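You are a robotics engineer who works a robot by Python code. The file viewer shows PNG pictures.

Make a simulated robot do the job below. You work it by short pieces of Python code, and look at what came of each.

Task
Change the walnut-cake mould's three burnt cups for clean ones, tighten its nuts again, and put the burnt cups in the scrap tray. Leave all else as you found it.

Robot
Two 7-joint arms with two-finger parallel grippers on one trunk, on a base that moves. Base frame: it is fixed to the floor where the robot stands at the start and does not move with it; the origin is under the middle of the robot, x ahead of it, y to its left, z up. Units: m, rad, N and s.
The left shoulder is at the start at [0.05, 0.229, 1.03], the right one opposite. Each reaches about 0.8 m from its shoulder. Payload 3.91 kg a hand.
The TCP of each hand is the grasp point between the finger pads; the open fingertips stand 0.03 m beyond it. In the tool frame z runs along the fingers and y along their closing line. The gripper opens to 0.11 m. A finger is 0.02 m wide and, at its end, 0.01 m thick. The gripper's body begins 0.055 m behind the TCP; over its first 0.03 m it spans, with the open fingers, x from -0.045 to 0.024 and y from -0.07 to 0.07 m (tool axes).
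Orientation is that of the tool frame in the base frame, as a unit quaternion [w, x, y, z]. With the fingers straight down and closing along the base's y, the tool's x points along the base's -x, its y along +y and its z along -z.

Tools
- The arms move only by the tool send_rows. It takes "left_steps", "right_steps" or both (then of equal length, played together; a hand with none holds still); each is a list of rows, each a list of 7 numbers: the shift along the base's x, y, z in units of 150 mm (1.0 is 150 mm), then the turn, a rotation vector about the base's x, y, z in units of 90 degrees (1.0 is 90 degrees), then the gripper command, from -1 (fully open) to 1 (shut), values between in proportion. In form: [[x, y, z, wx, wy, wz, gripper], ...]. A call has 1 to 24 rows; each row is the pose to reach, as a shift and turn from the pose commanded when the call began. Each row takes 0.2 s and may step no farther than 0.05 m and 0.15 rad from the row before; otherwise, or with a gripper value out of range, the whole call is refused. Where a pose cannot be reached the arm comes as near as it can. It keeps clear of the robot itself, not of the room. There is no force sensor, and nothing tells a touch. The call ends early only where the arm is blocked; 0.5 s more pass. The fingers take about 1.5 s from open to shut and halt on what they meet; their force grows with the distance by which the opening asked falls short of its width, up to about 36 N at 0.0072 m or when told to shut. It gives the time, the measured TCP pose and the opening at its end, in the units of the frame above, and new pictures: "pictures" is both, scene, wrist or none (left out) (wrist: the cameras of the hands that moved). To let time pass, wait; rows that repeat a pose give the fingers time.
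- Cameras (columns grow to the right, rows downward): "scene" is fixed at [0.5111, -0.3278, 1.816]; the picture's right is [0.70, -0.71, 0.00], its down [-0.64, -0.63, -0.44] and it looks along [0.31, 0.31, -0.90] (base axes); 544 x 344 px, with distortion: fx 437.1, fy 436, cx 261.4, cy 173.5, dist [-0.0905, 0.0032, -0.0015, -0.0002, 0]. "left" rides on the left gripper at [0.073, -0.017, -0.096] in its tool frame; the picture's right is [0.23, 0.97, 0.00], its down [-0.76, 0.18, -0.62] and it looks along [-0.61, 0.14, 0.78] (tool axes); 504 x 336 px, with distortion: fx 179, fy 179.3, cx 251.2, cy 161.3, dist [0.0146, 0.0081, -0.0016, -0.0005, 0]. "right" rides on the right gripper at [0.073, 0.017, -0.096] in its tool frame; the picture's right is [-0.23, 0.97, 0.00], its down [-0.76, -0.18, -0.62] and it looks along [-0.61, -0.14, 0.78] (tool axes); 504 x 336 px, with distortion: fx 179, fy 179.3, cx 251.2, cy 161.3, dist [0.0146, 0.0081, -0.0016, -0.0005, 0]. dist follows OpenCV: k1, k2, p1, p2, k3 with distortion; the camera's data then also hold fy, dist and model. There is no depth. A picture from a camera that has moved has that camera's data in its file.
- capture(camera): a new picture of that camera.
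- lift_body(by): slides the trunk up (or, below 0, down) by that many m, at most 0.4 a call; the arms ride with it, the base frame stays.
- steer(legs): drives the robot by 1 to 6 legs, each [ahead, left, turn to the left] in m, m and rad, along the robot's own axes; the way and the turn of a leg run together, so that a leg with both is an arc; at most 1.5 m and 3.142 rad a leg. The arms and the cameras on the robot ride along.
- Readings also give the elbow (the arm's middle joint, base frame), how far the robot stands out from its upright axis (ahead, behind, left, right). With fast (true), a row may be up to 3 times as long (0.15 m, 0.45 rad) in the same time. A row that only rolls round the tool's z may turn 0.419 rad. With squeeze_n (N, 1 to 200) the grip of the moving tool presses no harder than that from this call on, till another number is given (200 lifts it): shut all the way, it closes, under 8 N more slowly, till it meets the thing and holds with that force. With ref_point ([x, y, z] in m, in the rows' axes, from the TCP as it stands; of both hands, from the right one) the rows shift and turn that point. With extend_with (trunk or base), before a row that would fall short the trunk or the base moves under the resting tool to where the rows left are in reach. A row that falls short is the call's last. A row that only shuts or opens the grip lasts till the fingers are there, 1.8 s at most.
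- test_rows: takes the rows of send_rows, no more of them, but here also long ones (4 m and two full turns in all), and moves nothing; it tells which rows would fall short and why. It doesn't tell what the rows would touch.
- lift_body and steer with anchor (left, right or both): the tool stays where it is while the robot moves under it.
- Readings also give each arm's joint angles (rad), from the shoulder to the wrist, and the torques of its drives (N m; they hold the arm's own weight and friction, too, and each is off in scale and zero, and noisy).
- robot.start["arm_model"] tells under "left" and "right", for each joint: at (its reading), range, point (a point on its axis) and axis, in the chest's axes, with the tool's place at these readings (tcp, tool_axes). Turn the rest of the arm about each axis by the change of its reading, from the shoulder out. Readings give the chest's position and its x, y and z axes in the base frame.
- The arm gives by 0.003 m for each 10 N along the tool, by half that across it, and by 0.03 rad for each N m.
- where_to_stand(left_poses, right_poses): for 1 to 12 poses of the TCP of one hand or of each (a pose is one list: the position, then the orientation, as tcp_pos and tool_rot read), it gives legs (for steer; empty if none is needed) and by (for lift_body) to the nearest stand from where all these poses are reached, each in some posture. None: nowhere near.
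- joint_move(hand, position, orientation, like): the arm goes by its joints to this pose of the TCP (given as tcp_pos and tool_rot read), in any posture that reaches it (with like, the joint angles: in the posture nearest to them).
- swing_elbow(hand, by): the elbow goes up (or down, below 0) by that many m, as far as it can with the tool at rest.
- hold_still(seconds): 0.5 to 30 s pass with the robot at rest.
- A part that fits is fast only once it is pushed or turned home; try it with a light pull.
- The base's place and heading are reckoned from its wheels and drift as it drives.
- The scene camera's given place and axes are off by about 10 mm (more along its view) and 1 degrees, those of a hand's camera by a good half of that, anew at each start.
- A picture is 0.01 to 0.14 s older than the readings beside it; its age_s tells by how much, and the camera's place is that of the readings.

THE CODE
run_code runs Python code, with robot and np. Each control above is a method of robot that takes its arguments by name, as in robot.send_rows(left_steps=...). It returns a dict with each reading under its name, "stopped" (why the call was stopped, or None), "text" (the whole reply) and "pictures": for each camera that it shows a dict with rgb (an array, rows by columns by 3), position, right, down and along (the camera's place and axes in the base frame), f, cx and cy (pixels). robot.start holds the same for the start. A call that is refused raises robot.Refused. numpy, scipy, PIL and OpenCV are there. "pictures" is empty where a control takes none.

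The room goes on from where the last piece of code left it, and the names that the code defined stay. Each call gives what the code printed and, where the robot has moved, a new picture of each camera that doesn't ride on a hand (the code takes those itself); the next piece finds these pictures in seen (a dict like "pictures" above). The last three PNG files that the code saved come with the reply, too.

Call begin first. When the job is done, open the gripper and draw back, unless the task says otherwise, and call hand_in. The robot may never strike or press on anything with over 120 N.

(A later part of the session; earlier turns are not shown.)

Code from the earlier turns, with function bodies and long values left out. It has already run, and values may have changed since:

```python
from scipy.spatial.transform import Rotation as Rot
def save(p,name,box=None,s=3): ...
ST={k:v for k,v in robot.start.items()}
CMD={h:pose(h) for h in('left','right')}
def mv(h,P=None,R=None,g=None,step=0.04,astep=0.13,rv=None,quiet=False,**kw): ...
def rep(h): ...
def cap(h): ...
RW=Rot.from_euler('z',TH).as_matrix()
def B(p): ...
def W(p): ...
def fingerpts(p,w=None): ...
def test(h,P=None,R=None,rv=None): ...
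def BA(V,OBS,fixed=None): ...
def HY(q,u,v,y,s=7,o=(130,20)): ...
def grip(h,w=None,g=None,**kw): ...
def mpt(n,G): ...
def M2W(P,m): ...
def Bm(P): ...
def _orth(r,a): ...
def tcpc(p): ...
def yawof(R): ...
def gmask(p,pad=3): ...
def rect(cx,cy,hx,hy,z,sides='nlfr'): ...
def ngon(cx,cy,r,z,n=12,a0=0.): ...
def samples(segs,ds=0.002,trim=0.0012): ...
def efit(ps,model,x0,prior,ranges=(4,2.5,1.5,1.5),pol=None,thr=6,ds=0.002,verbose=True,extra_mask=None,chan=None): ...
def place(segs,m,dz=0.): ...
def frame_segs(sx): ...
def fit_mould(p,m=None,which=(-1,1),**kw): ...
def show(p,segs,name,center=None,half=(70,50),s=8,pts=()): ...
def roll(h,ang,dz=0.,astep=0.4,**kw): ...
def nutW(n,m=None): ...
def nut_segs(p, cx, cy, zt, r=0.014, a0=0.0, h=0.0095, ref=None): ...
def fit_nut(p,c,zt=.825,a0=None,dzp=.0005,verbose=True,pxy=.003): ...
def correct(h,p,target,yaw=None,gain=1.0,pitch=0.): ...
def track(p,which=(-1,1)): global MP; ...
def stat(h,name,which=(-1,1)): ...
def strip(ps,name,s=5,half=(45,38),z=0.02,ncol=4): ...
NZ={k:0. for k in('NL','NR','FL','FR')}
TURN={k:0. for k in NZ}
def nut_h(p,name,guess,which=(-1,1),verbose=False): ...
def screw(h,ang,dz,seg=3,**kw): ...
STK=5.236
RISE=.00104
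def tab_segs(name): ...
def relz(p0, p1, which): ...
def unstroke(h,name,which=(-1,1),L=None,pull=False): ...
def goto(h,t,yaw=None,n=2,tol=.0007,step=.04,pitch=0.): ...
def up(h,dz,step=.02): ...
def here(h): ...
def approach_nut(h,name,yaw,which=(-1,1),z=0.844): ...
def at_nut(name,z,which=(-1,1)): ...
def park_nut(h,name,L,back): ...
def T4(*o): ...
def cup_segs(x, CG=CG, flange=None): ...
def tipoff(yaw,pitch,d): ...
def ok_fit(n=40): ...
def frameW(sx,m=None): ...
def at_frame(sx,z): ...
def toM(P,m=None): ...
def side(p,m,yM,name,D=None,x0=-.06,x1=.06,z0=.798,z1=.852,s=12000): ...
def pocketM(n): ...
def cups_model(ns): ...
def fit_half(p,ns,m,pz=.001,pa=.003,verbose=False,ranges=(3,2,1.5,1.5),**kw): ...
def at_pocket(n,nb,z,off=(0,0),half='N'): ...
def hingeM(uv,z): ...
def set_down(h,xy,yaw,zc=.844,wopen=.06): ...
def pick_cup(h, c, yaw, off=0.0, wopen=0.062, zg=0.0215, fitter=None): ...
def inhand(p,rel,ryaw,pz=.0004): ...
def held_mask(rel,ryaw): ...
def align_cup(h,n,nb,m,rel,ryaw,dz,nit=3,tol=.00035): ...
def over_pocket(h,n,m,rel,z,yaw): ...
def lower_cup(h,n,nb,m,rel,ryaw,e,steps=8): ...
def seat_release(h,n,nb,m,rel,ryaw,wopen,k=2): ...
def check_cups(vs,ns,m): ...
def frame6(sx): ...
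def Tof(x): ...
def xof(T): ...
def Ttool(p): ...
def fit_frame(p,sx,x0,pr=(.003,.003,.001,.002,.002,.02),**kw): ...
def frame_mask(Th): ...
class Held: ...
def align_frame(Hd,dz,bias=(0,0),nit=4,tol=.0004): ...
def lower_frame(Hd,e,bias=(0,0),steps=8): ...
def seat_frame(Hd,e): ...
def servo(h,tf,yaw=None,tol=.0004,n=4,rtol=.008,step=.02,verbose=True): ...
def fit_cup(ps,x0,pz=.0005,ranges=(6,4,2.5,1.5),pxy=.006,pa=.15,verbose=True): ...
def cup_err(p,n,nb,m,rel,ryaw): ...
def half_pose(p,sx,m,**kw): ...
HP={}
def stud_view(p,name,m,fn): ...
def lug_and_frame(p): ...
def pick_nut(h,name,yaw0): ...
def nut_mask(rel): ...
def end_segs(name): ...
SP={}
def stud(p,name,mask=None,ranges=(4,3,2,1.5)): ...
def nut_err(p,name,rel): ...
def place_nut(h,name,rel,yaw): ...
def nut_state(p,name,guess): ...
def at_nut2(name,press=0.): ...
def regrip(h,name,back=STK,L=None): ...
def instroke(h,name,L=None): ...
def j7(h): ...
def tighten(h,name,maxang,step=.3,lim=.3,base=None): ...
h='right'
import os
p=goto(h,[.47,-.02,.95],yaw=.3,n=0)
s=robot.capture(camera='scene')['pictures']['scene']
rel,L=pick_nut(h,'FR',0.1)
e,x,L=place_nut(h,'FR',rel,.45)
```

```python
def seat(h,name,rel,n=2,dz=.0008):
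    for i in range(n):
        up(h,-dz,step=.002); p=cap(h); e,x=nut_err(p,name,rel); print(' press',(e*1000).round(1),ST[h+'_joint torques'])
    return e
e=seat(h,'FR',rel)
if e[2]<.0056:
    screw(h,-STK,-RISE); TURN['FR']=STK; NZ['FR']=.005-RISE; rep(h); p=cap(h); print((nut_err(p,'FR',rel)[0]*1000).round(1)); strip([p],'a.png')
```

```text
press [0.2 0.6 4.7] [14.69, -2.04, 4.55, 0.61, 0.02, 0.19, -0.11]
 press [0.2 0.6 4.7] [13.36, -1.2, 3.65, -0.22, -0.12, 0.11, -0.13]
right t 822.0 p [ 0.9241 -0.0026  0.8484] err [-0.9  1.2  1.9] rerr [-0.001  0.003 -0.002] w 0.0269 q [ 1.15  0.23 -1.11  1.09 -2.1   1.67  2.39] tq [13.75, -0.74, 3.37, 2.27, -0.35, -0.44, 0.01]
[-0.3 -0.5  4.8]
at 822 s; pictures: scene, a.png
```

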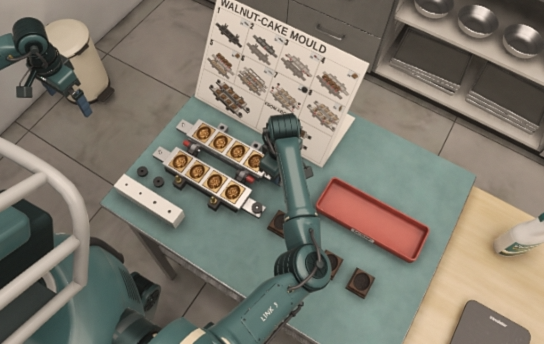

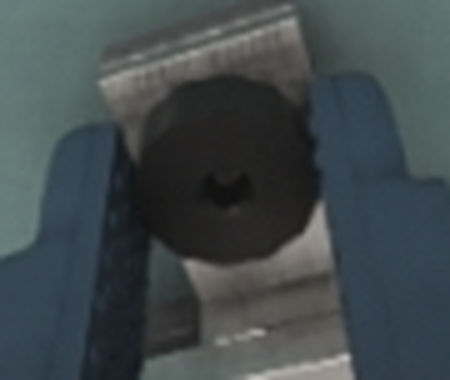

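```python
up(h,.001); L=[]
for i in range(3): instroke(h,'FR',L)
strip(L,'a.png',ncol=3)
```

```text
FR turns 0.83 expect 4.0 rise 4.1 / 4.2 ang 12.8 stud [ 0.626  -0.0913  0.0007]
   d [-0.6  0.4  0.5] w 0.0258 [15.73, -0.01, 5.17, 0.37, -0.24, 0.45, -0.11]
   end [15.93, -2.37, 5.14, 3.35, 0.09, 0.27, -0.04] 0.025
FR turns 1.67 expect 2.9 rise 3.1 / 3.5 ang 17.3 stud [ 6.265e-01 -9.160e-02  5.000e-04]
   d [ 0.7 -0.2 -1.4] w 0.0265 [17.16, -1.98, 6.08, 0.44, 0.05, -0.08, -0.12]
   end [15.37, -3.24, 4.63, 3.72, 0.55, -0.28, -0.02] 0.0265
FR turns 2.50 expect 1.9 rise 2.3 / 2.6 ang 16.5 stud [ 0.6254 -0.092   0.0012]
   d [ 0.2 -0.3 -0.2] w 0.0266 [15.59, -1.28, 4.82, 0.99, 0.13, 0.37, -0.08]
   end [14.73, -2.09, 3.87, 3.63, 0.51, 0.49, -0.04] 0.0265
at 853 s; pictures: scene, a.png
```

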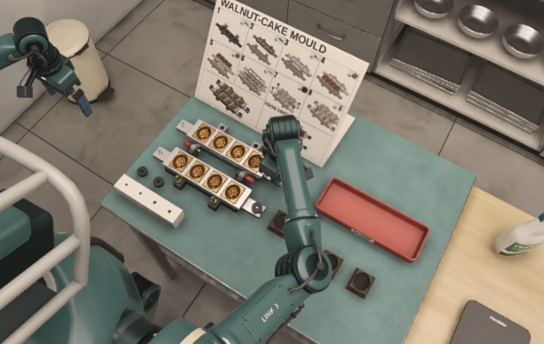

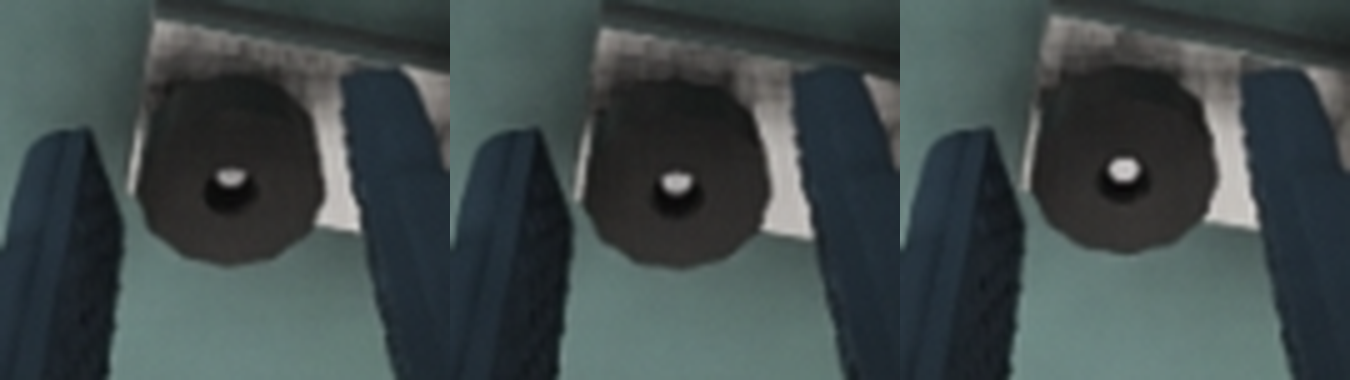

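```python
L=[]; regrip(h,'FR',back=STK,L=L)
print(tighten(h,'FR',5.3,step=.3,lim=.33)); rep(h); L.append(cap(h)); strip(L,'a.png',ncol=2)
```

```text
FR turns 3.33 expect 0.8 rise 1.5 / 1.7 ang 16.1 stud [ 0.6247 -0.0921  0.0013]
   d [-0.1  0.2 -0.1] w 0.0254 [16.12, 0.22, 4.97, 0.47, -0.22, 0.5, -0.03]
[(0.3, 0.1, -2.471, 0.0254), (0.6, 0.08, -2.175, 0.0254), (0.9, 0.04, -1.88, 0.0254), (1.2, 0.02, -1.578, 0.0254), (1.5, 0.11, -1.281, 0.0254), (1.8, 0.1, -0.988, 0.0254), (2.1, 0.1, -0.688, 0.0254), (2.4, 0.09, -0.394, 0.0254), (2.7, 0.12, -0.103, 0.0254), (3.0, 0.08, 0.197, 0.0254), (3.3, 0.05, 0.494, 0.0254), (3.6, 0.04, 0.794, 0.0254), (3.9, 0.14, 1.089, 0.0254), (4.2, 0.11, 1.388, 0.0254), (4.5, 0.19, 1.674, 0.0254), (4.8, 0.17, 1.972, 0.0254), (5.1, 0.22, 2.253, 0.0254), (5.3, 0.29, 2.45, 0.0254)]
(5.3, 0.29000000000000004)
right t 871.0 p [ 0.9227 -0.0032  0.8455] err [-0.7  1.3  0.6] rerr [ 0.001 -0.002  0.002] w 0.0254 q [ 1.14  0.23 -1.1   1.1  -2.12  1.67  2.45] tq [15.86, -2.82, 5.23, 3.0, -0.04, -0.3, 0.2]
at 871 s; pictures: scene, a.png
```

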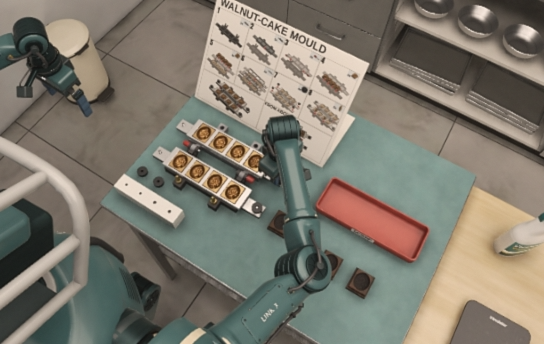

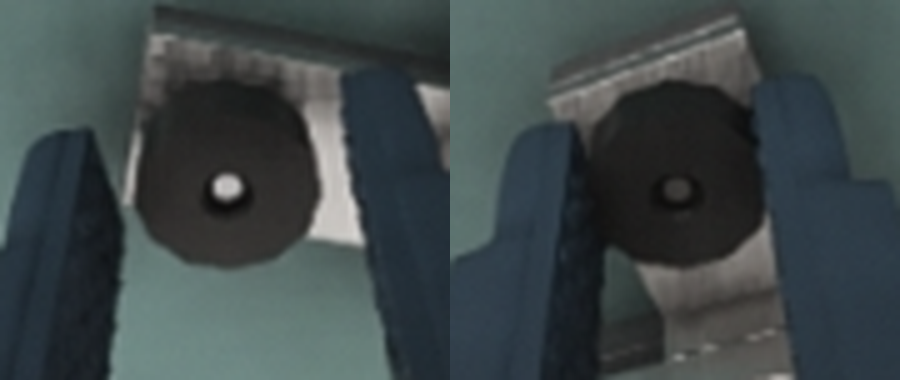

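```python
print(tighten(h,'FR',.4,step=.1,lim=.45)); rep(h)
```

```text
[(0.1, 0.25, 2.541, 0.0254), (0.2, 0.34, 2.635, 0.0254), (0.3, 0.32, 2.735, 0.0254), (0.4, 0.35, 2.827, 0.0254)]
(0.4, 0.35)
right t 873.0 p [ 0.9225 -0.0031  0.8455] err [-0.9  1.4  0.6] rerr [-0.001  0.001  0.012] w 0.0254 q [ 1.12  0.22 -1.06  1.1  -2.15  1.69  2.83] tq [15.9, -2.38, 4.95, 2.74, -0.12, -0.22, 0.26]
at 873 s; pictures: scene
```

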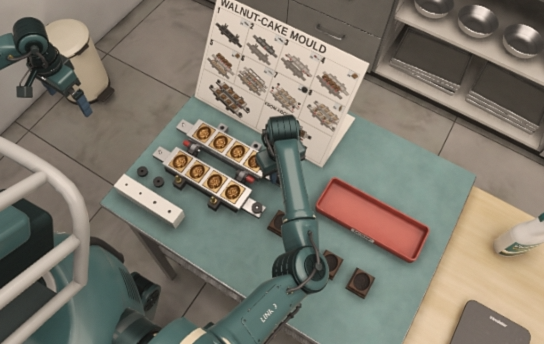

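```python
grip(h,.038); pe=cap(h); print(nut_state(pe,'FR',0.0))
roll(h,5.7,astep=.38,quiet=True); p=cap(h); print(nut_state(p,'FR',0.0)); strip([pe,p],'a.png',ncol=2)
up(h,.08); p=cap(h); save(p,'b.png',None,2); rep(h); print(yawof(tcpc(p)[1]))
goto(h,[.47,-.30,1.0],yaw=0,n=0); rep(h)
```

```text
(np.float64(0.0008826336145950037), np.float64(0.37764073701406164), array([ 6.26520394e-01, -9.12454173e-02, -2.19730870e-04]))
(np.float64(0.0010697025140082406), np.float64(-0.1281777315710846), array([ 6.24892983e-01, -9.08147534e-02,  6.19641761e-04]))
right t 878.1 p [ 0.9217 -0.0021  0.926 ] err [-1.7  2.4  1.1] rerr [ 0.007 -0.003 -0.001] w 0.0382 q [ 1.48  0.31 -1.47  1.17 -1.68  1.6  -2.74] tq [15.67, -1.33, 5.44, 0.44, 0.31, 0.45, -0.09]
0.4479387799512251
right t 880.1 p [ 0.8199 -0.2452  0.9973] err [ 1.7 -0.5 -1. ] rerr [0.002 0.001 0.003] w 0.0382 q [ 1.51  1.16 -1.33  1.97 -1.52  1.75 -2.33] tq [9.71, -1.54, 5.07, -0.63, 0.16, 0.41, -0.13]
at 880 s; pictures: scene, a.png, b.png
```

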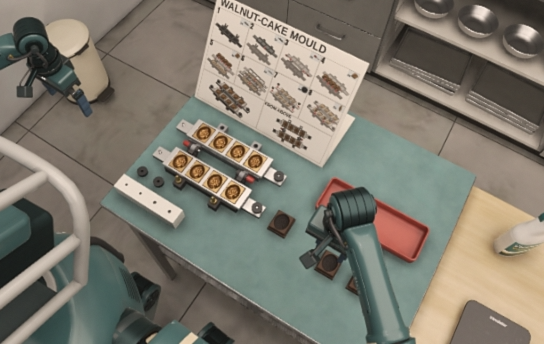

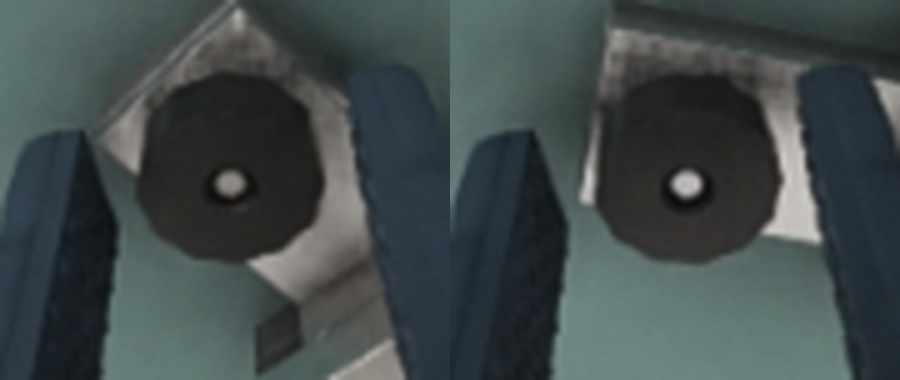

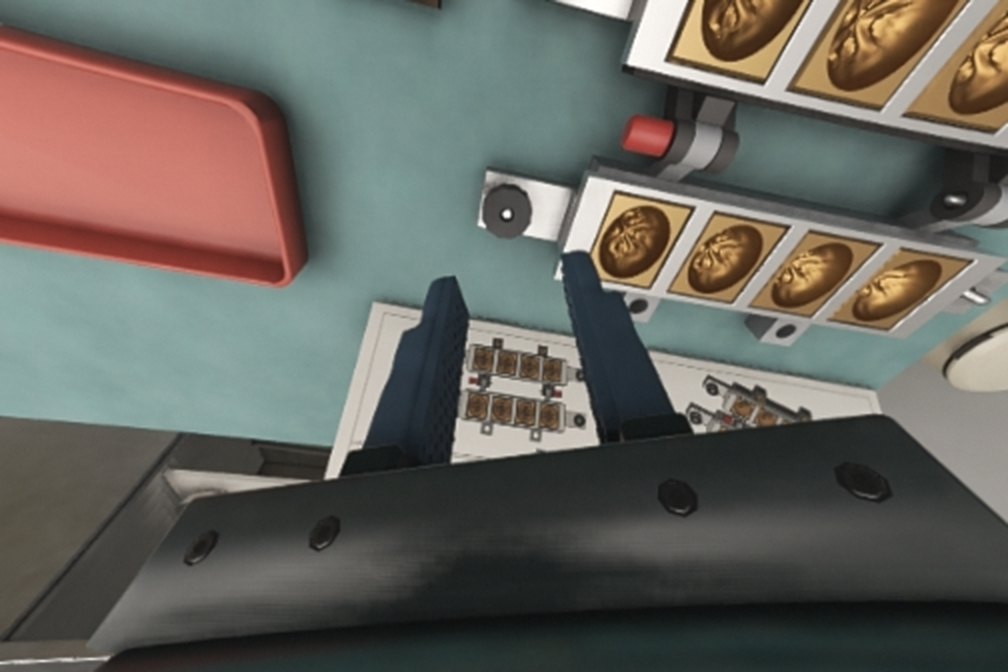

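```python
h='left'; print(CMD[h][0], W(CMD[h][0]))
grip(h,.038)
goto(h,[.448,.215,.97],yaw=0,n=0)
rel,L=pick_nut(h,'NL',0.0); print(rel); strip(L,'a.png',ncol=3); save(cap(h),'b.png',None,2); rep(h)
```

```text
[0.64185527 0.43738337 0.99972234] [0.4487423  0.40091776 0.99972234]
nut [0.4457 0.2163 0.8142 0.014  0.1962] yaw -0.066
 servo 0 d [-1.6 -0.8 -1.2] rv [3. 1. 0.]
 servo 1 d [ 0.4 -0.5  0.2] rv [3. 1. 0.]
left t 888.9 p [0.6803 0.2565 0.834 ] err [ 1.8 -0.4 -0.5] rerr [-0.    -0.003 -0.004] w 0.027 q [ 1.26  0.95 -1.57  2.04 -1.85  1.43 -2.1 ] tq [15.55, 0.5, 3.5, 0.89, 0.15, -0.02, -0.18]
before grip [-0.4 -0.4 19.1]
in hand [-0.5 -0.  19.1] [22.    0.05  1.  ]
in hand [-0.5 -0.  19.1] [22.    0.05  1.  ]
[-0.00044952 -0.0002      0.0190624 ]
left t 891.0 p [0.6818 0.255  0.9043] err [ 3.3 -1.9 -0.2] rerr [-0.    -0.003 -0.004] w 0.027 q [ 1.38  0.97 -1.48  2.1  -1.7   1.57 -2.09] tq [15.9, -0.26, 3.74, -0.36, 0.16, 0.04, -0.14]
at 891 s; pictures: scene, a.png, b.png
```

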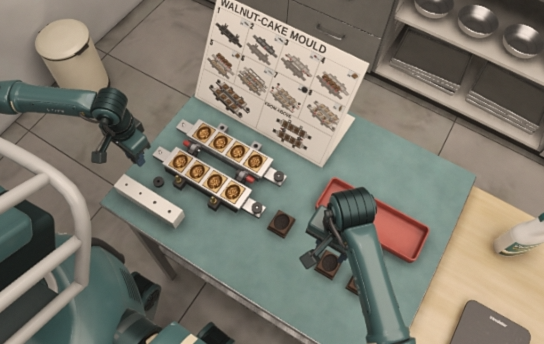

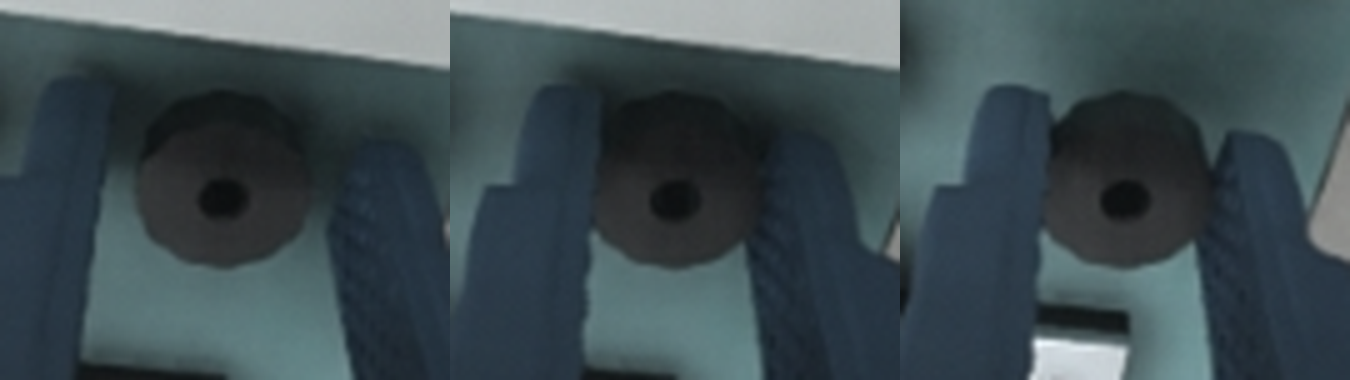

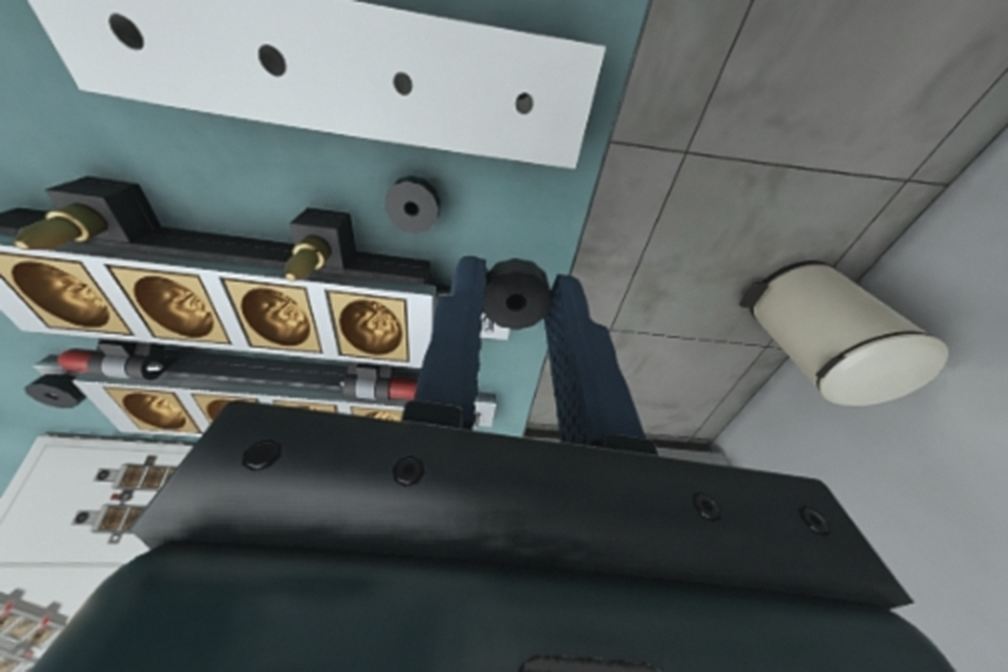

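```python
goto(h,[.516,.211,.92],yaw=0,n=0,step=.03)
roll(h,4.74,astep=.38,quiet=True); rep(h)
e,x,L=place_nut(h,'NL',rel,4.74); rep(h); strip(L,'a.png',ncol=3); save(L[-1],'b.png',None,2)
```

```text
left t 895.3 p [0.7499 0.2674 0.9205] err [ 2.6  0.3 -0.9] rerr [ 0.001 -0.004 -0.002] w 0.027 q [ 1.33  0.82 -1.34  1.82 -1.72  1.66  2.56] tq [18.05, 0.76, 4.14, 0.16, 0.0, -0.12, -0.16]
 align [-0.3 -1.4 29.8] tilt [-1.  0.] [1.36e+02 1.30e-01 9.60e-01]
 align [-0.6 -1.5 18.9] tilt [-3.  2.] [1.1e+02 1.0e-01 8.5e-01]
 align [-0.3 -2.8 17.7] tilt [-3.  2.] [1.09e+02 9.00e-02 9.70e-01]
 align [-1.   3.8 19.3] tilt [-1.  1.] [9.0e+01 8.0e-02 9.8e-01]
 align [ 0.3 -2.7 11.6] tilt [-2.  1.] [9.4e+01 8.0e-02 1.0e+00]
 align [-0.2  0.1 15.3] tilt [-1.  2.] [9.6e+01 9.0e-02 1.0e+00]
  free tq [18.72, 0.55, 4.21, 0.48, 0.17, -0.01, -0.14]
 lower cmd 11.8 [-0.3  0.1 12. ] [17.74, 0.79, 3.85, 0.69, 0.06, -0.07, -0.11]
 lower cmd 8.3 [-0.2 -1.6  7.7] [18.37, 1.94, 4.12, 0.66, 0.26, 0.6, -0.22]
 lower cmd 4.8 [-0.1 -1.5  7.2] [14.9, 3.04, 2.41, 0.56, 0.03, 1.2, -0.15]
 lower cmd 4.0 [-0.1 -1.5  7.2] [14.36, 3.22, 2.26, -0.3, 0.0, 1.21, -0.14]
blocked
left t 902.5 p [0.7487 0.2692 0.8523] err [ 3.3 -2.6 -0.2] rerr [-0.005 -0.007 -0.005] w 0.027 q [ 1.21  0.82 -1.39  1.79 -1.83  1.53  2.54] tq [14.36, 3.22, 2.26, -0.3, 0.0, 1.21, -0.14]
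at 903 s; pictures: scene, a.png, b.png
```

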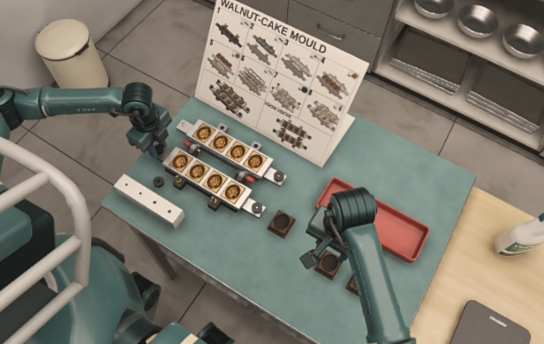

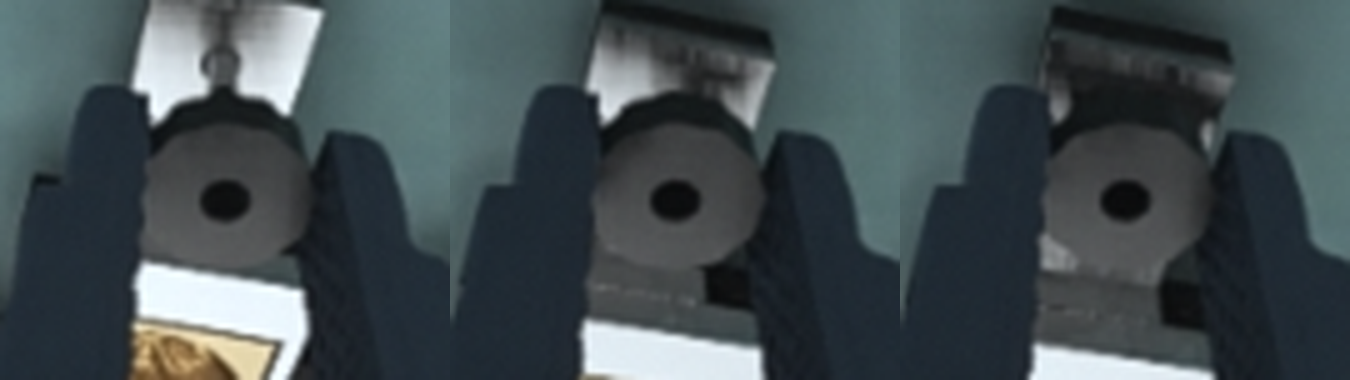

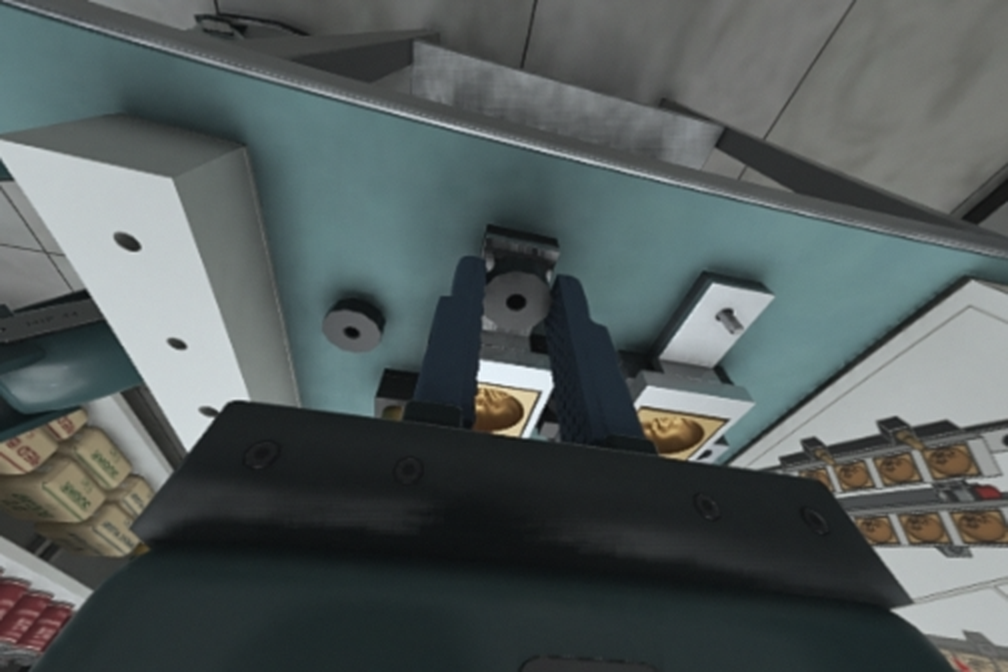

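```python
def wrench(h,dt):
    m=robot.start['arm_model'][h]; q=np.array(ST[h+'_joint angles']); pts=[np.array(x) for x in m['point']]; ax=[np.array(x) for x in m['axis']]; tcp=np.array(m['tcp'])
    Rm=np.eye(3); t=np.zeros(3); P=[];A=[]
    for i in range(7):
        p=Rm@pts[i]+t; a=Rm@ax[i]; P.append(p);A.append(a)
        Ri=Rot.from_rotvec(a/np.linalg.norm(a)*(q[i]-m['at'][i])).as_matrix(); Rm=Ri@Rm; t=Ri@(t-p)+p
    tip=Rm@tcp+t+[0,0,-.025]
    J=np.array([np.cross(A[i],tip-P[i]) for i in range(7)])
    w=np.array([1,1,1,1,3,3,3.])
    F=-np.linalg.lstsq(J*w[:,None],np.array(dt)*w,rcond=None)[0]
    return F   # force on the hand, chest axes (= W axes)
t0=np.array([18.2,.6,4.1,.45,.1,-.05,-.14])
print(wrench(h,np.array(ST[h+'_joint torques'])-t0).round(1))
mv(h,CMD[h][0]+RW@[0,-.002,0],step=.002); print(wrench(h,np.array(ST[h+'_joint torques'])-t0).round(1))
p=cap(h); print((nut_err(p,'NL',rel)[0]*1000).round(1), W(tcpc(p)[0]))
```

```text
[ 3.1 -4.9  5.2]
left t 903.1 p [0.7487 0.2691 0.852 ] err [ 2.9 -0.8 -0.5] rerr [-0.005 -0.007 -0.007] w 0.027 q [ 1.21  0.82 -1.39  1.79 -1.83  1.53  2.54] tq [14.89, 1.51, 2.34, 0.51, 0.36, 1.1, -0.08]
[ 4.2 -2.9  3.7]
[-0.1 -1.5  7.1] [0.5152736  0.21430085 0.85408412]
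at 903 s; pictures: scene
```

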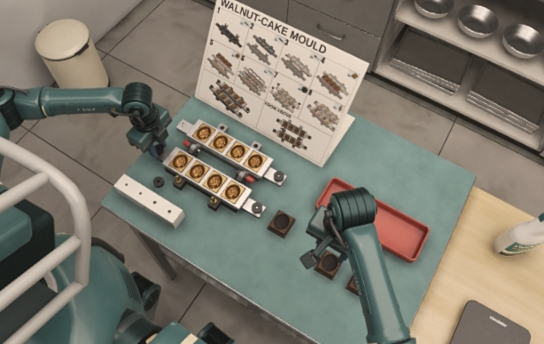

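```python
print(SP, nutW('NL',HP[-1]))
for q in L: 
    s,x=stud(q,'NL',nut_mask(rel)); print(s.round(4),np.round(stud.q,2),W(tcpc(q)[0]).round(4))
up(h,.02,step=.005); SP.pop('NL'); obs=[]
for k in range(4):
    p=cap(h); s,x=stud(p,'NL',nut_mask(rel)); P,R=tcpc(p); print('yaw %.2f'%yawof(R),s.round(4),np.round(stud.q,2),W(P+R@rel).round(4)); obs.append(p)
    if k<3: roll(h,-1.5,astep=.38,quiet=True)
strip(obs,'a.png',ncol=2,half=(60,50),z=0.03)
```

```text
{'NR': array([ 0.52223752, -0.09429167,  0.0215    ]), 'FR': array([ 0.62543757, -0.09085292,  0.0275    ]), 'NL': array([0.5159015, 0.2151836, 0.0215   ])} [0.51629569 0.21036623 0.82420635]
[0.5173 0.2126 0.0012] [1.34e+02 1.00e-01 9.00e-01] [0.5174 0.2106 0.874 ]
[0.5162 0.2159 0.0023] [9.6e+01 9.0e-02 1.0e+00] [0.5162 0.2165 0.8616]
[0.5165 0.2156 0.003 ] [79.    0.09  1.  ] [0.5165 0.2147 0.8542]
yaw -1.54 [0.5154 0.2124 0.001 ] [1.32e+02 1.00e-01 9.90e-01] [0.5136 0.215  0.8531]
yaw -3.04 [0.5166 0.2123 0.0015] [2.26e+02 9.00e-02 9.90e-01] [0.5136 0.2145 0.8523]
yaw 1.75 [0.5176 0.2118 0.0016] [2.2e+02 1.4e-01 8.8e-01] [0.5149 0.2155 0.852 ]
yaw 0.25 [0.516  0.2107 0.0018] [2.9e+02 1.3e-01 8.9e-01] [0.5151 0.2125 0.8516]
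at 909 s; pictures: scene, a.png
```

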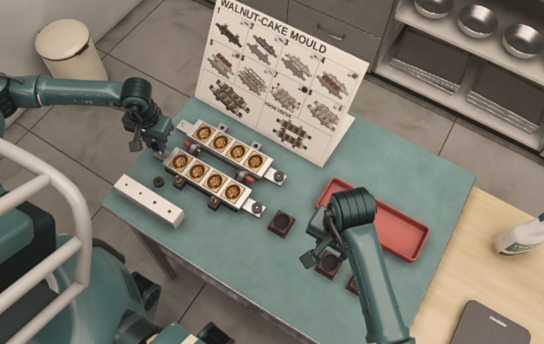

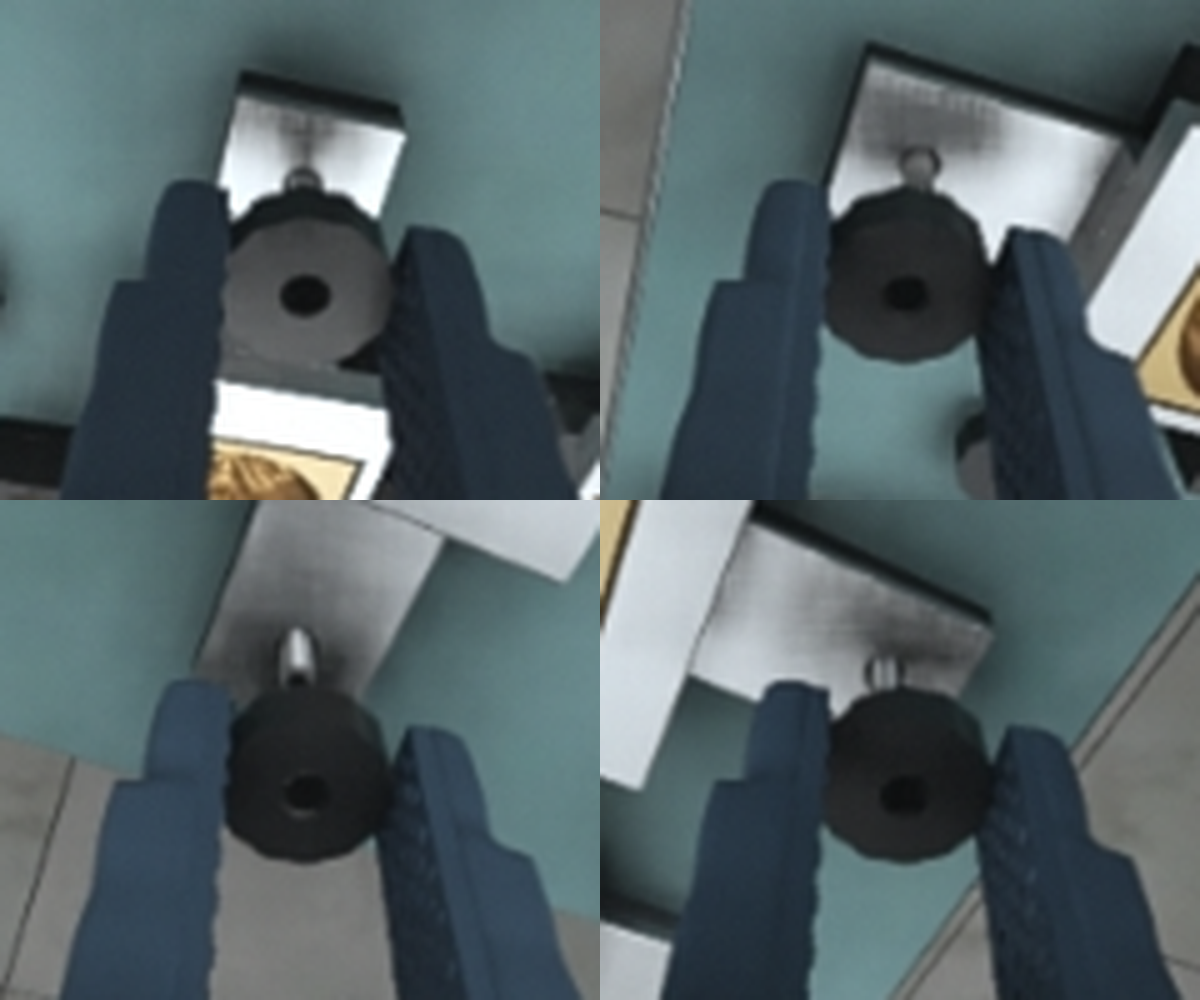

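```python
SP['NL']=np.array([.516,.211,.0215])
e,x,L=place_nut(h,'NL',rel,.25); rep(h); print(wrench(h,np.array(ST[h+'_joint torques'])-t0).round(1)); strip(L,'a.png',ncol=3)
```

```text
align [ 1.7 -0.1 28. ] tilt [-2. -1.] [2.92e+02 1.30e-01 9.20e-01]
 align [-0.4 -1.2 21. ] tilt [-4. -1.] [2.8e+02 1.5e-01 8.9e-01]
 align [-0.4 -1.3 21. ] tilt [-4. -1.] [2.79e+02 1.50e-01 8.90e-01]
 align [ 0.2  0.5 15.4] tilt [-2. -1.] [2.79e+02 1.40e-01 8.90e-01]
 align [ 0.6 -0.4 15.1] tilt [-1. -2.] [2.75e+02 1.40e-01 8.80e-01]
 align [-0.2 -1.1 15. ] tilt [-3. -2.] [2.67e+02 1.40e-01 9.00e-01]
 align [-0.8 -0.2 15.6] tilt [-2. -1.] [2.75e+02 1.50e-01 8.80e-01]
  free tq [19.02, -0.05, 4.16, -0.06, 0.06, -0.04, -0.19]
 lower cmd 12.1 [-0.8 -0.1 11.6] [18.19, -0.58, 3.67, 0.0, 0.04, -0.06, -0.16]
 lower cmd 8.6 [-0.2  0.2  9. ] [17.97, -0.01, 3.94, 0.44, 0.08, -0.04, -0.11]
 lower cmd 5.1 [ 0.2 -0.7  6. ] [18.25, 0.1, 3.83, 0.44, 0.05, -0.08, -0.14]
 lower cmd 4.0 [ 0.3 -0.3  4. ] [19.38, 0.51, 4.48, 0.26, -0.39, -0.2, -0.09]
left t 916.6 p [0.7476 0.2666 0.8499] err [ 1.  -1.3 -1.7] rerr [ 0.002  0.001 -0.001] w 0.027 q [ 1.37  0.82 -1.6   1.78 -1.74  1.44 -1.92] tq [19.38, 0.51, 4.48, 0.26, -0.39, -0.2, -0.09]
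[-2.1 -0.3 -0.9]
at 917 s; pictures: scene, a.png
```

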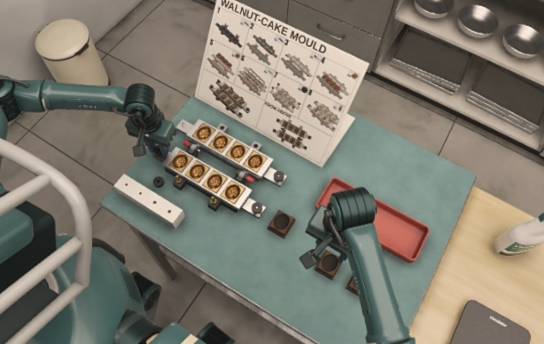

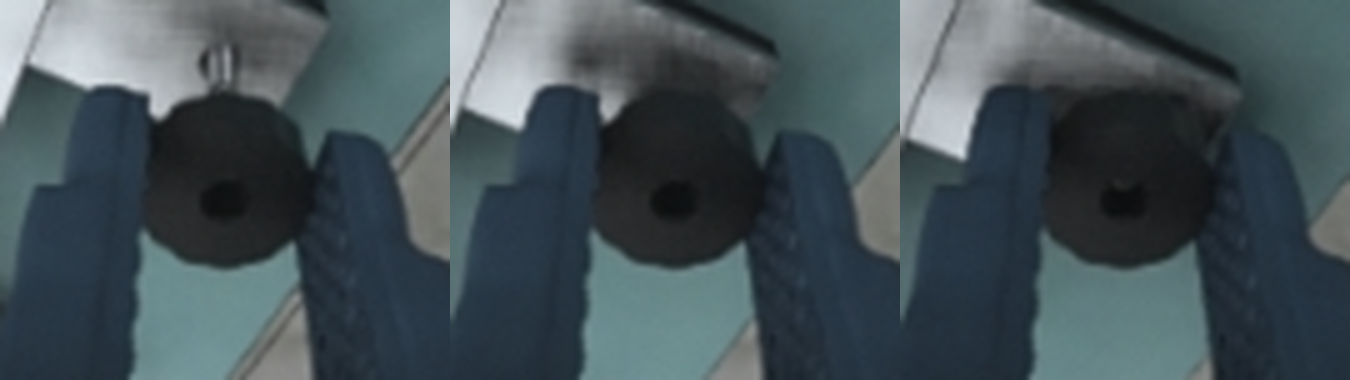

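```python
e=seat(h,'NL',rel,n=3); print(wrench(h,np.array(ST[h+'_joint torques'])-t0).round(1)); rep(h)
```

```text
press [ 0.3 -0.3  4. ] [18.53, 0.59, 4.3, 0.13, -0.18, -0.26, -0.08]
 press [ 0.3 -0.4  4. ] [16.69, 0.82, 3.81, 0.36, -0.12, 0.2, -0.19]
 press [ 0.2 -0.4  4.1] [16.26, -0.25, 2.97, 0.58, 0.46, 0.25, -0.04]
[2.  0.4 3. ]
left t 917.6 p [0.7475 0.2666 0.8499] err [ 0.9 -1.3  0.7] rerr [ 0.002 -0.001 -0.001] w 0.027 q [ 1.37  0.82 -1.6   1.78 -1.74  1.44 -1.92] tq [16.26, -0.25, 2.97, 0.58, 0.46, 0.25, -0.04]
at 918 s; pictures: scene
```

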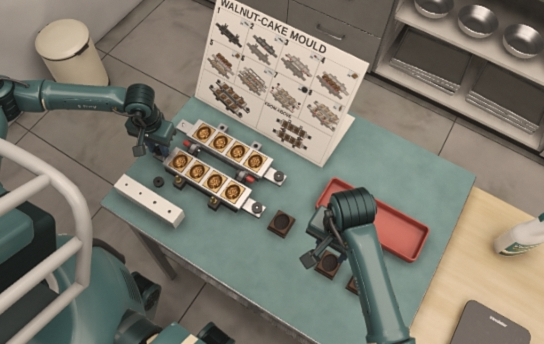

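```python
S2=4*np.pi/3
def instroke2(h,name,stk=S2,L=None,back=None):
    regrip(h,name,back=stk if back is None else back,L=L); dz=RISE*stk/STK
    screw(h,-stk,-dz); TURN[name]+=stk; NZ[name]-=dz; print('   end',ST[h+'_joint torques'],ST[h+'_width'],'q7',ST[h+'_joint angles'][6])
roll(h,-.8,astep=.2,quiet=True); TURN['NL']=.8; NZ['NL']=.005-.00016; rep(h)
up(h,.0015); L=[]
instroke2(h,'NL',L=L); instroke2(h,'NL',L=L); L.append(cap(h)); strip(L,'a.png',ncol=3)
```

```text
left t 918.9 p [0.7481 0.2681 0.8492] err [ 1.5  0.2 -0. ] rerr [ 0.    -0.006  0.001] w 0.027 q [ 1.39  0.82 -1.63  1.78 -1.74  1.41 -2.72] tq [15.42, -0.71, 2.66, 0.36, 0.62, -0.2, -0.17]
NL turns 0.13 expect 4.8 rise 4.7 / 5.6 ang 15.3 stud [0.518  0.2122 0.0016]
   d [-0.1 -0.1 -0.5] w 0.026 [17.92, 1.09, 3.79, 0.62, 0.09, 0.13, -0.15]
   end [18.01, 0.97, 3.48, -0.91, -0.57, 0.02, -0.2] 0.0252 q7 -2.733
NL turns 0.79 expect 4.0 rise 3.8 / 4.6 ang 7.3 stud [0.5175 0.2127 0.0017]
   d [0.2 0.1 0. ] w 0.0265 [18.09, 0.79, 3.99, 0.63, 0.07, 0.15, -0.16]
   end [20.67, 0.43, 4.72, -0.94, -1.13, -0.56, -0.16] 0.0265 q7 -2.73
at 937 s; pictures: scene, a.png
```

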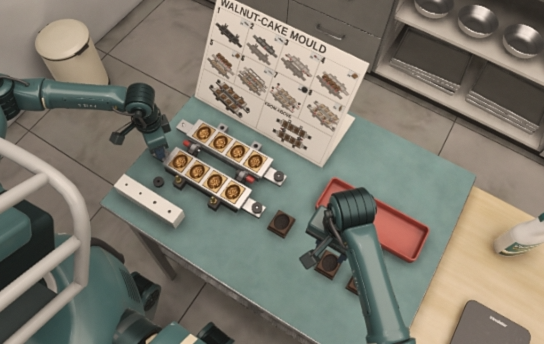

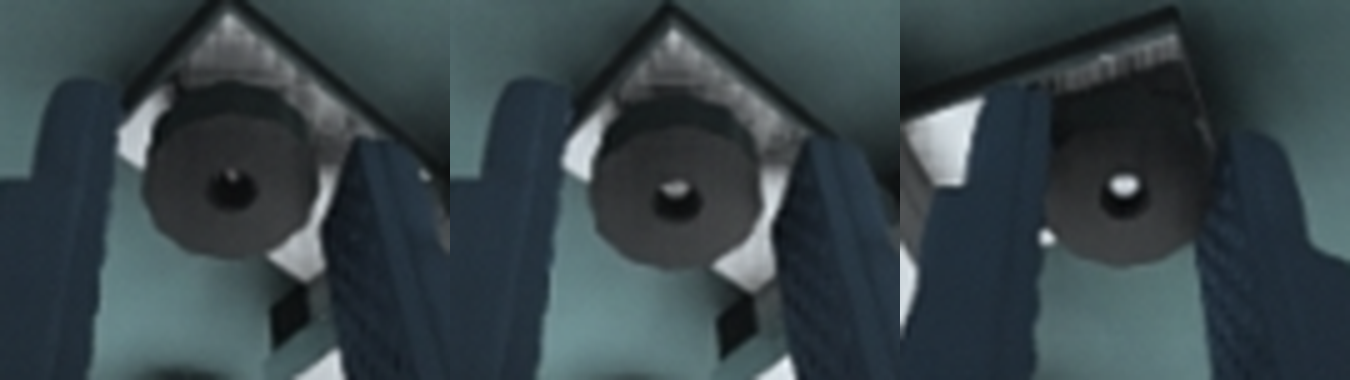

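```python
L=[]
for i in range(3): instroke2(h,'NL',L=L)
strip(L,'a.png',ncol=3); print(TURN['NL'])
```

```text
NL turns 1.46 expect 3.2 rise 3.0 / 3.3 ang 8.8 stud [0.5183 0.213  0.0021]
   d [0.1 0.1 0.5] w 0.0268 [18.48, 0.94, 3.94, 0.71, 0.05, 0.18, -0.15]
   end [19.92, -0.2, 4.43, -1.02, -0.98, -0.33, -0.13] 0.0268 q7 -2.731
NL turns 2.13 expect 2.3 rise 2.5 / 2.6 ang 8.1 stud [0.5185 0.214  0.0025]
   d [-0.4 -0.1 -0.1] w 0.0249 [17.98, 1.0, 3.58, 0.34, 0.14, 0.04, -0.1]
   end [18.87, 0.45, 3.64, -0.61, -0.72, -0.68, -0.14] 0.0249 q7 -2.733
NL turns 2.79 expect 1.5 rise 1.5 / 1.8 ang 7.4 stud [0.5177 0.2132 0.0017]
   d [ 0.3  0.4 -0.2] w 0.0266 [18.04, 0.73, 4.04, 0.54, 0.09, 0.14, -0.13]
   end [19.95, 1.05, 4.24, -1.13, -0.97, -0.26, -0.1] 0.0265 q7 -2.73
21.74395102393195
at 961 s; pictures: scene, a.png
```

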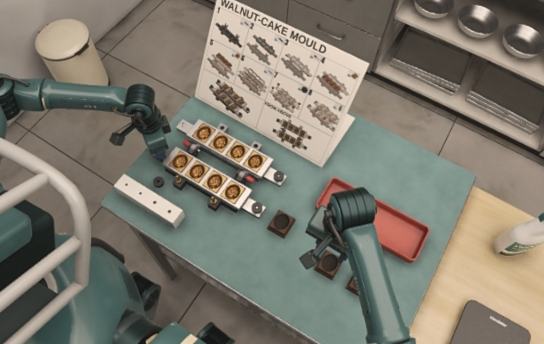

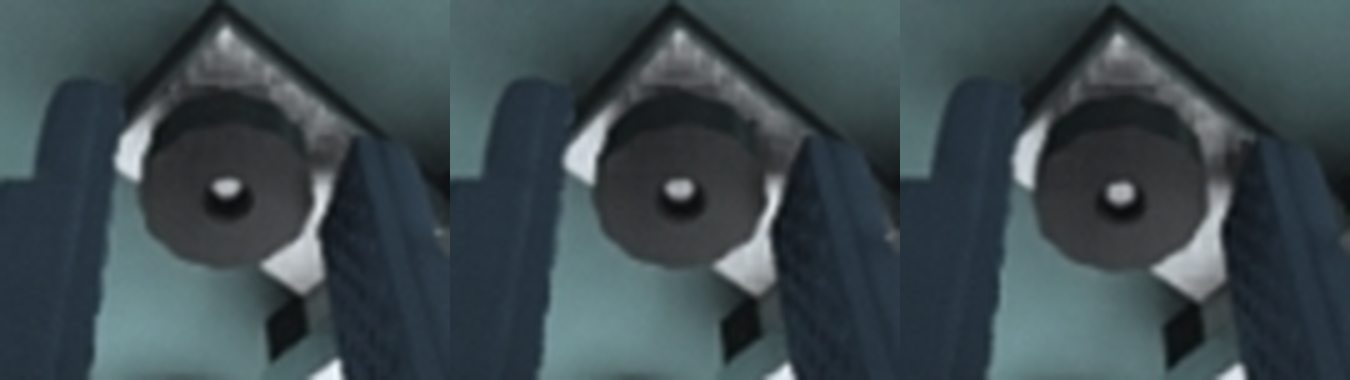

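```python
L=[]; regrip(h,'NL',back=S2,L=L)
print(tighten(h,'NL',S2,step=.3,lim=.33)); rep(h); L.append(cap(h)); strip(L,'a.png',ncol=2); print(TURN['NL'])
```

```text
NL turns 3.46 expect 0.7 rise 0.9 / 1.2 ang 6.3 stud [0.5178 0.214  0.0017]
   d [-0.2 -0.  -0.1] w 0.0268 [17.96, 1.07, 3.66, 0.29, 0.08, 0.17, -0.13]
[(0.3, 0.05, 1.138, 0.0268), (0.6, 0.01, 0.843, 0.0268), (0.9, 0.09, 0.546, 0.0268), (1.2, 0.04, 0.244, 0.0268), (1.5, 0.05, -0.056, 0.0268), (1.8, 0.02, -0.358, 0.0268), (2.1, 0.01, -0.651, 0.0268), (2.4, 0.02, -0.951, 0.0267), (2.7, 0.05, -1.251, 0.0267), (3.0, 0.12, -1.545, 0.0267), (3.3, 0.1, -1.845, 0.0267), (3.6, 0.16, -2.142, 0.0267), (3.9, 0.18, -2.44, 0.0267), (4.19, 0.23, -2.723, 0.0267)]
(4.1887902047863905, 0.22999999999999998)
left t 975.2 p [0.748  0.2671 0.8476] err [ 0.3 -2.   1.4] rerr [-0.     0.004  0.001] w 0.0267 q [ 1.38  0.82 -1.63  1.76 -1.74  1.41 -2.73] tq [19.42, 1.36, 3.83, -0.82, -0.7, -0.01, -0.33]
25.93274122871835
at 975 s; pictures: scene, a.png
```

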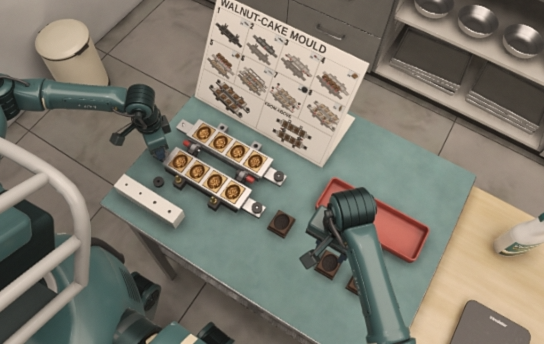

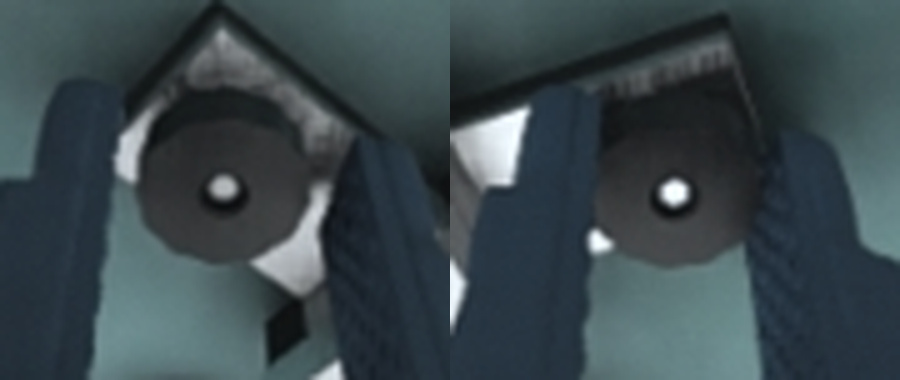

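```python
L=[]; regrip(h,'NL',back=np.pi/2,L=L)
print(tighten(h,'NL',1.0,step=.125,lim=.37)); rep(h); L.append(cap(h)); strip(L,'a.png',ncol=2); print(TURN['NL'])
```

```text
NL turns 4.13 expect -0.2 rise 0.2 / -0.2 ang 4.8 stud [0.5164 0.2113 0.0008]
   d [-0.4  0.1 -0.9] w 0.0267 [18.97, -0.02, 4.14, 0.47, 0.01, -0.38, -0.1]
[(0.12, 0.3, -1.276, 0.0266), (0.25, 0.29, -1.401, 0.0266), (0.38, 0.32, -1.524, 0.0266), (0.5, 0.34, -1.648, 0.0266), (0.62, 0.33, -1.773, 0.0266), (0.75, 0.41, -1.897, 0.0266)]
(0.75, 0.41000000000000003)
left t 982.6 p [0.7495 0.2664 0.8455] err [ 1.5 -1.1 -0.1] rerr [-0.001  0.002  0.011] w 0.0266 q [ 1.36  0.81 -1.6   1.76 -1.75  1.42 -1.9 ] tq [20.52, -0.2, 3.89, -0.46, -0.46, -0.11, -0.53]
26.68274122871835
at 983 s; pictures: scene, a.png
```

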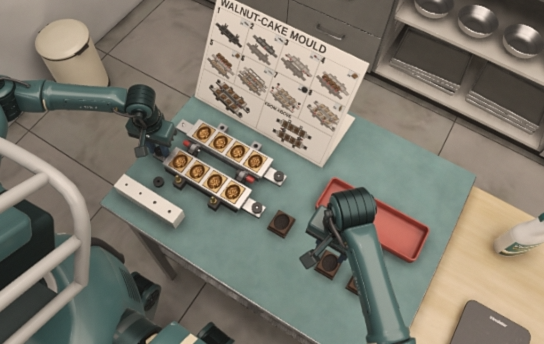

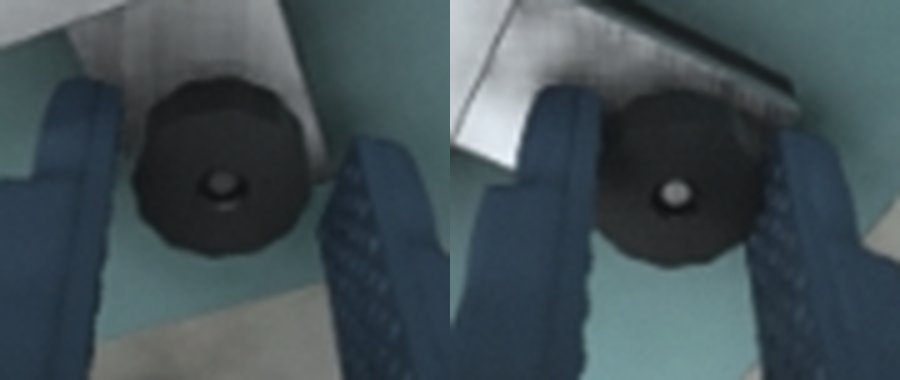

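```python
grip(h,.038); print(nut_state(cap(h),'NL',0.0)); up(h,.075); rep(h)
rel,L=pick_nut(h,'FL',0.0); print(rel); strip(L,'a.png',ncol=3); save(cap(h),'b.png',None,2); rep(h)
```

```text
(np.float64(0.00027822686725247243), np.float64(-0.12485601203272446), array([0.51484434, 0.21267957, 0.00232404]))
left t 984.3 p [0.7474 0.2678 0.9222] err [-0.6  0.3  1.6] rerr [ 0.002  0.001 -0.001] w 0.0373 q [ 1.48  0.84 -1.52  1.82 -1.63  1.57 -1.9 ] tq [18.94, -0.88, 4.17, -0.52, 0.25, 0.04, -0.17]
nut [0.4476 0.1618 0.8142 0.014  0.1762] yaw -0.086
 servo 0 d [-0.1 -0.1  0.5] rv [ 0. -6.  0.]
left t 989.7 p [0.6933 0.2026 0.8334] err [ 2.  -2.4 -1.5] rerr [-0.002  0.003 -0.002] w 0.0259 q [ 1.34  0.78 -1.66  2.01 -1.83  1.41 -1.97] tq [16.87, 0.05, 3.46, 0.84, 0.15, 0.03, -0.11]
before grip [-0.1 -0.1 18.8]
in hand [ 0.1  0.  18.8] [22.    0.07  1.  ]
in hand [ 0.  -0.  18.8] [12.    0.06  1.  ]
[ 6.85981082e-06 -2.00000000e-04  1.88436461e-02]
left t 991.9 p [0.6929 0.2046 0.9069] err [ 1.6 -0.4  2. ] rerr [-0.002  0.001 -0.002] w 0.0259 q [ 1.46  0.81 -1.57  2.07 -1.67  1.54 -1.97] tq [16.8, -0.47, 4.1, -0.18, 0.16, 0.06, -0.17]
at 992 s; pictures: scene, a.png, b.png
```

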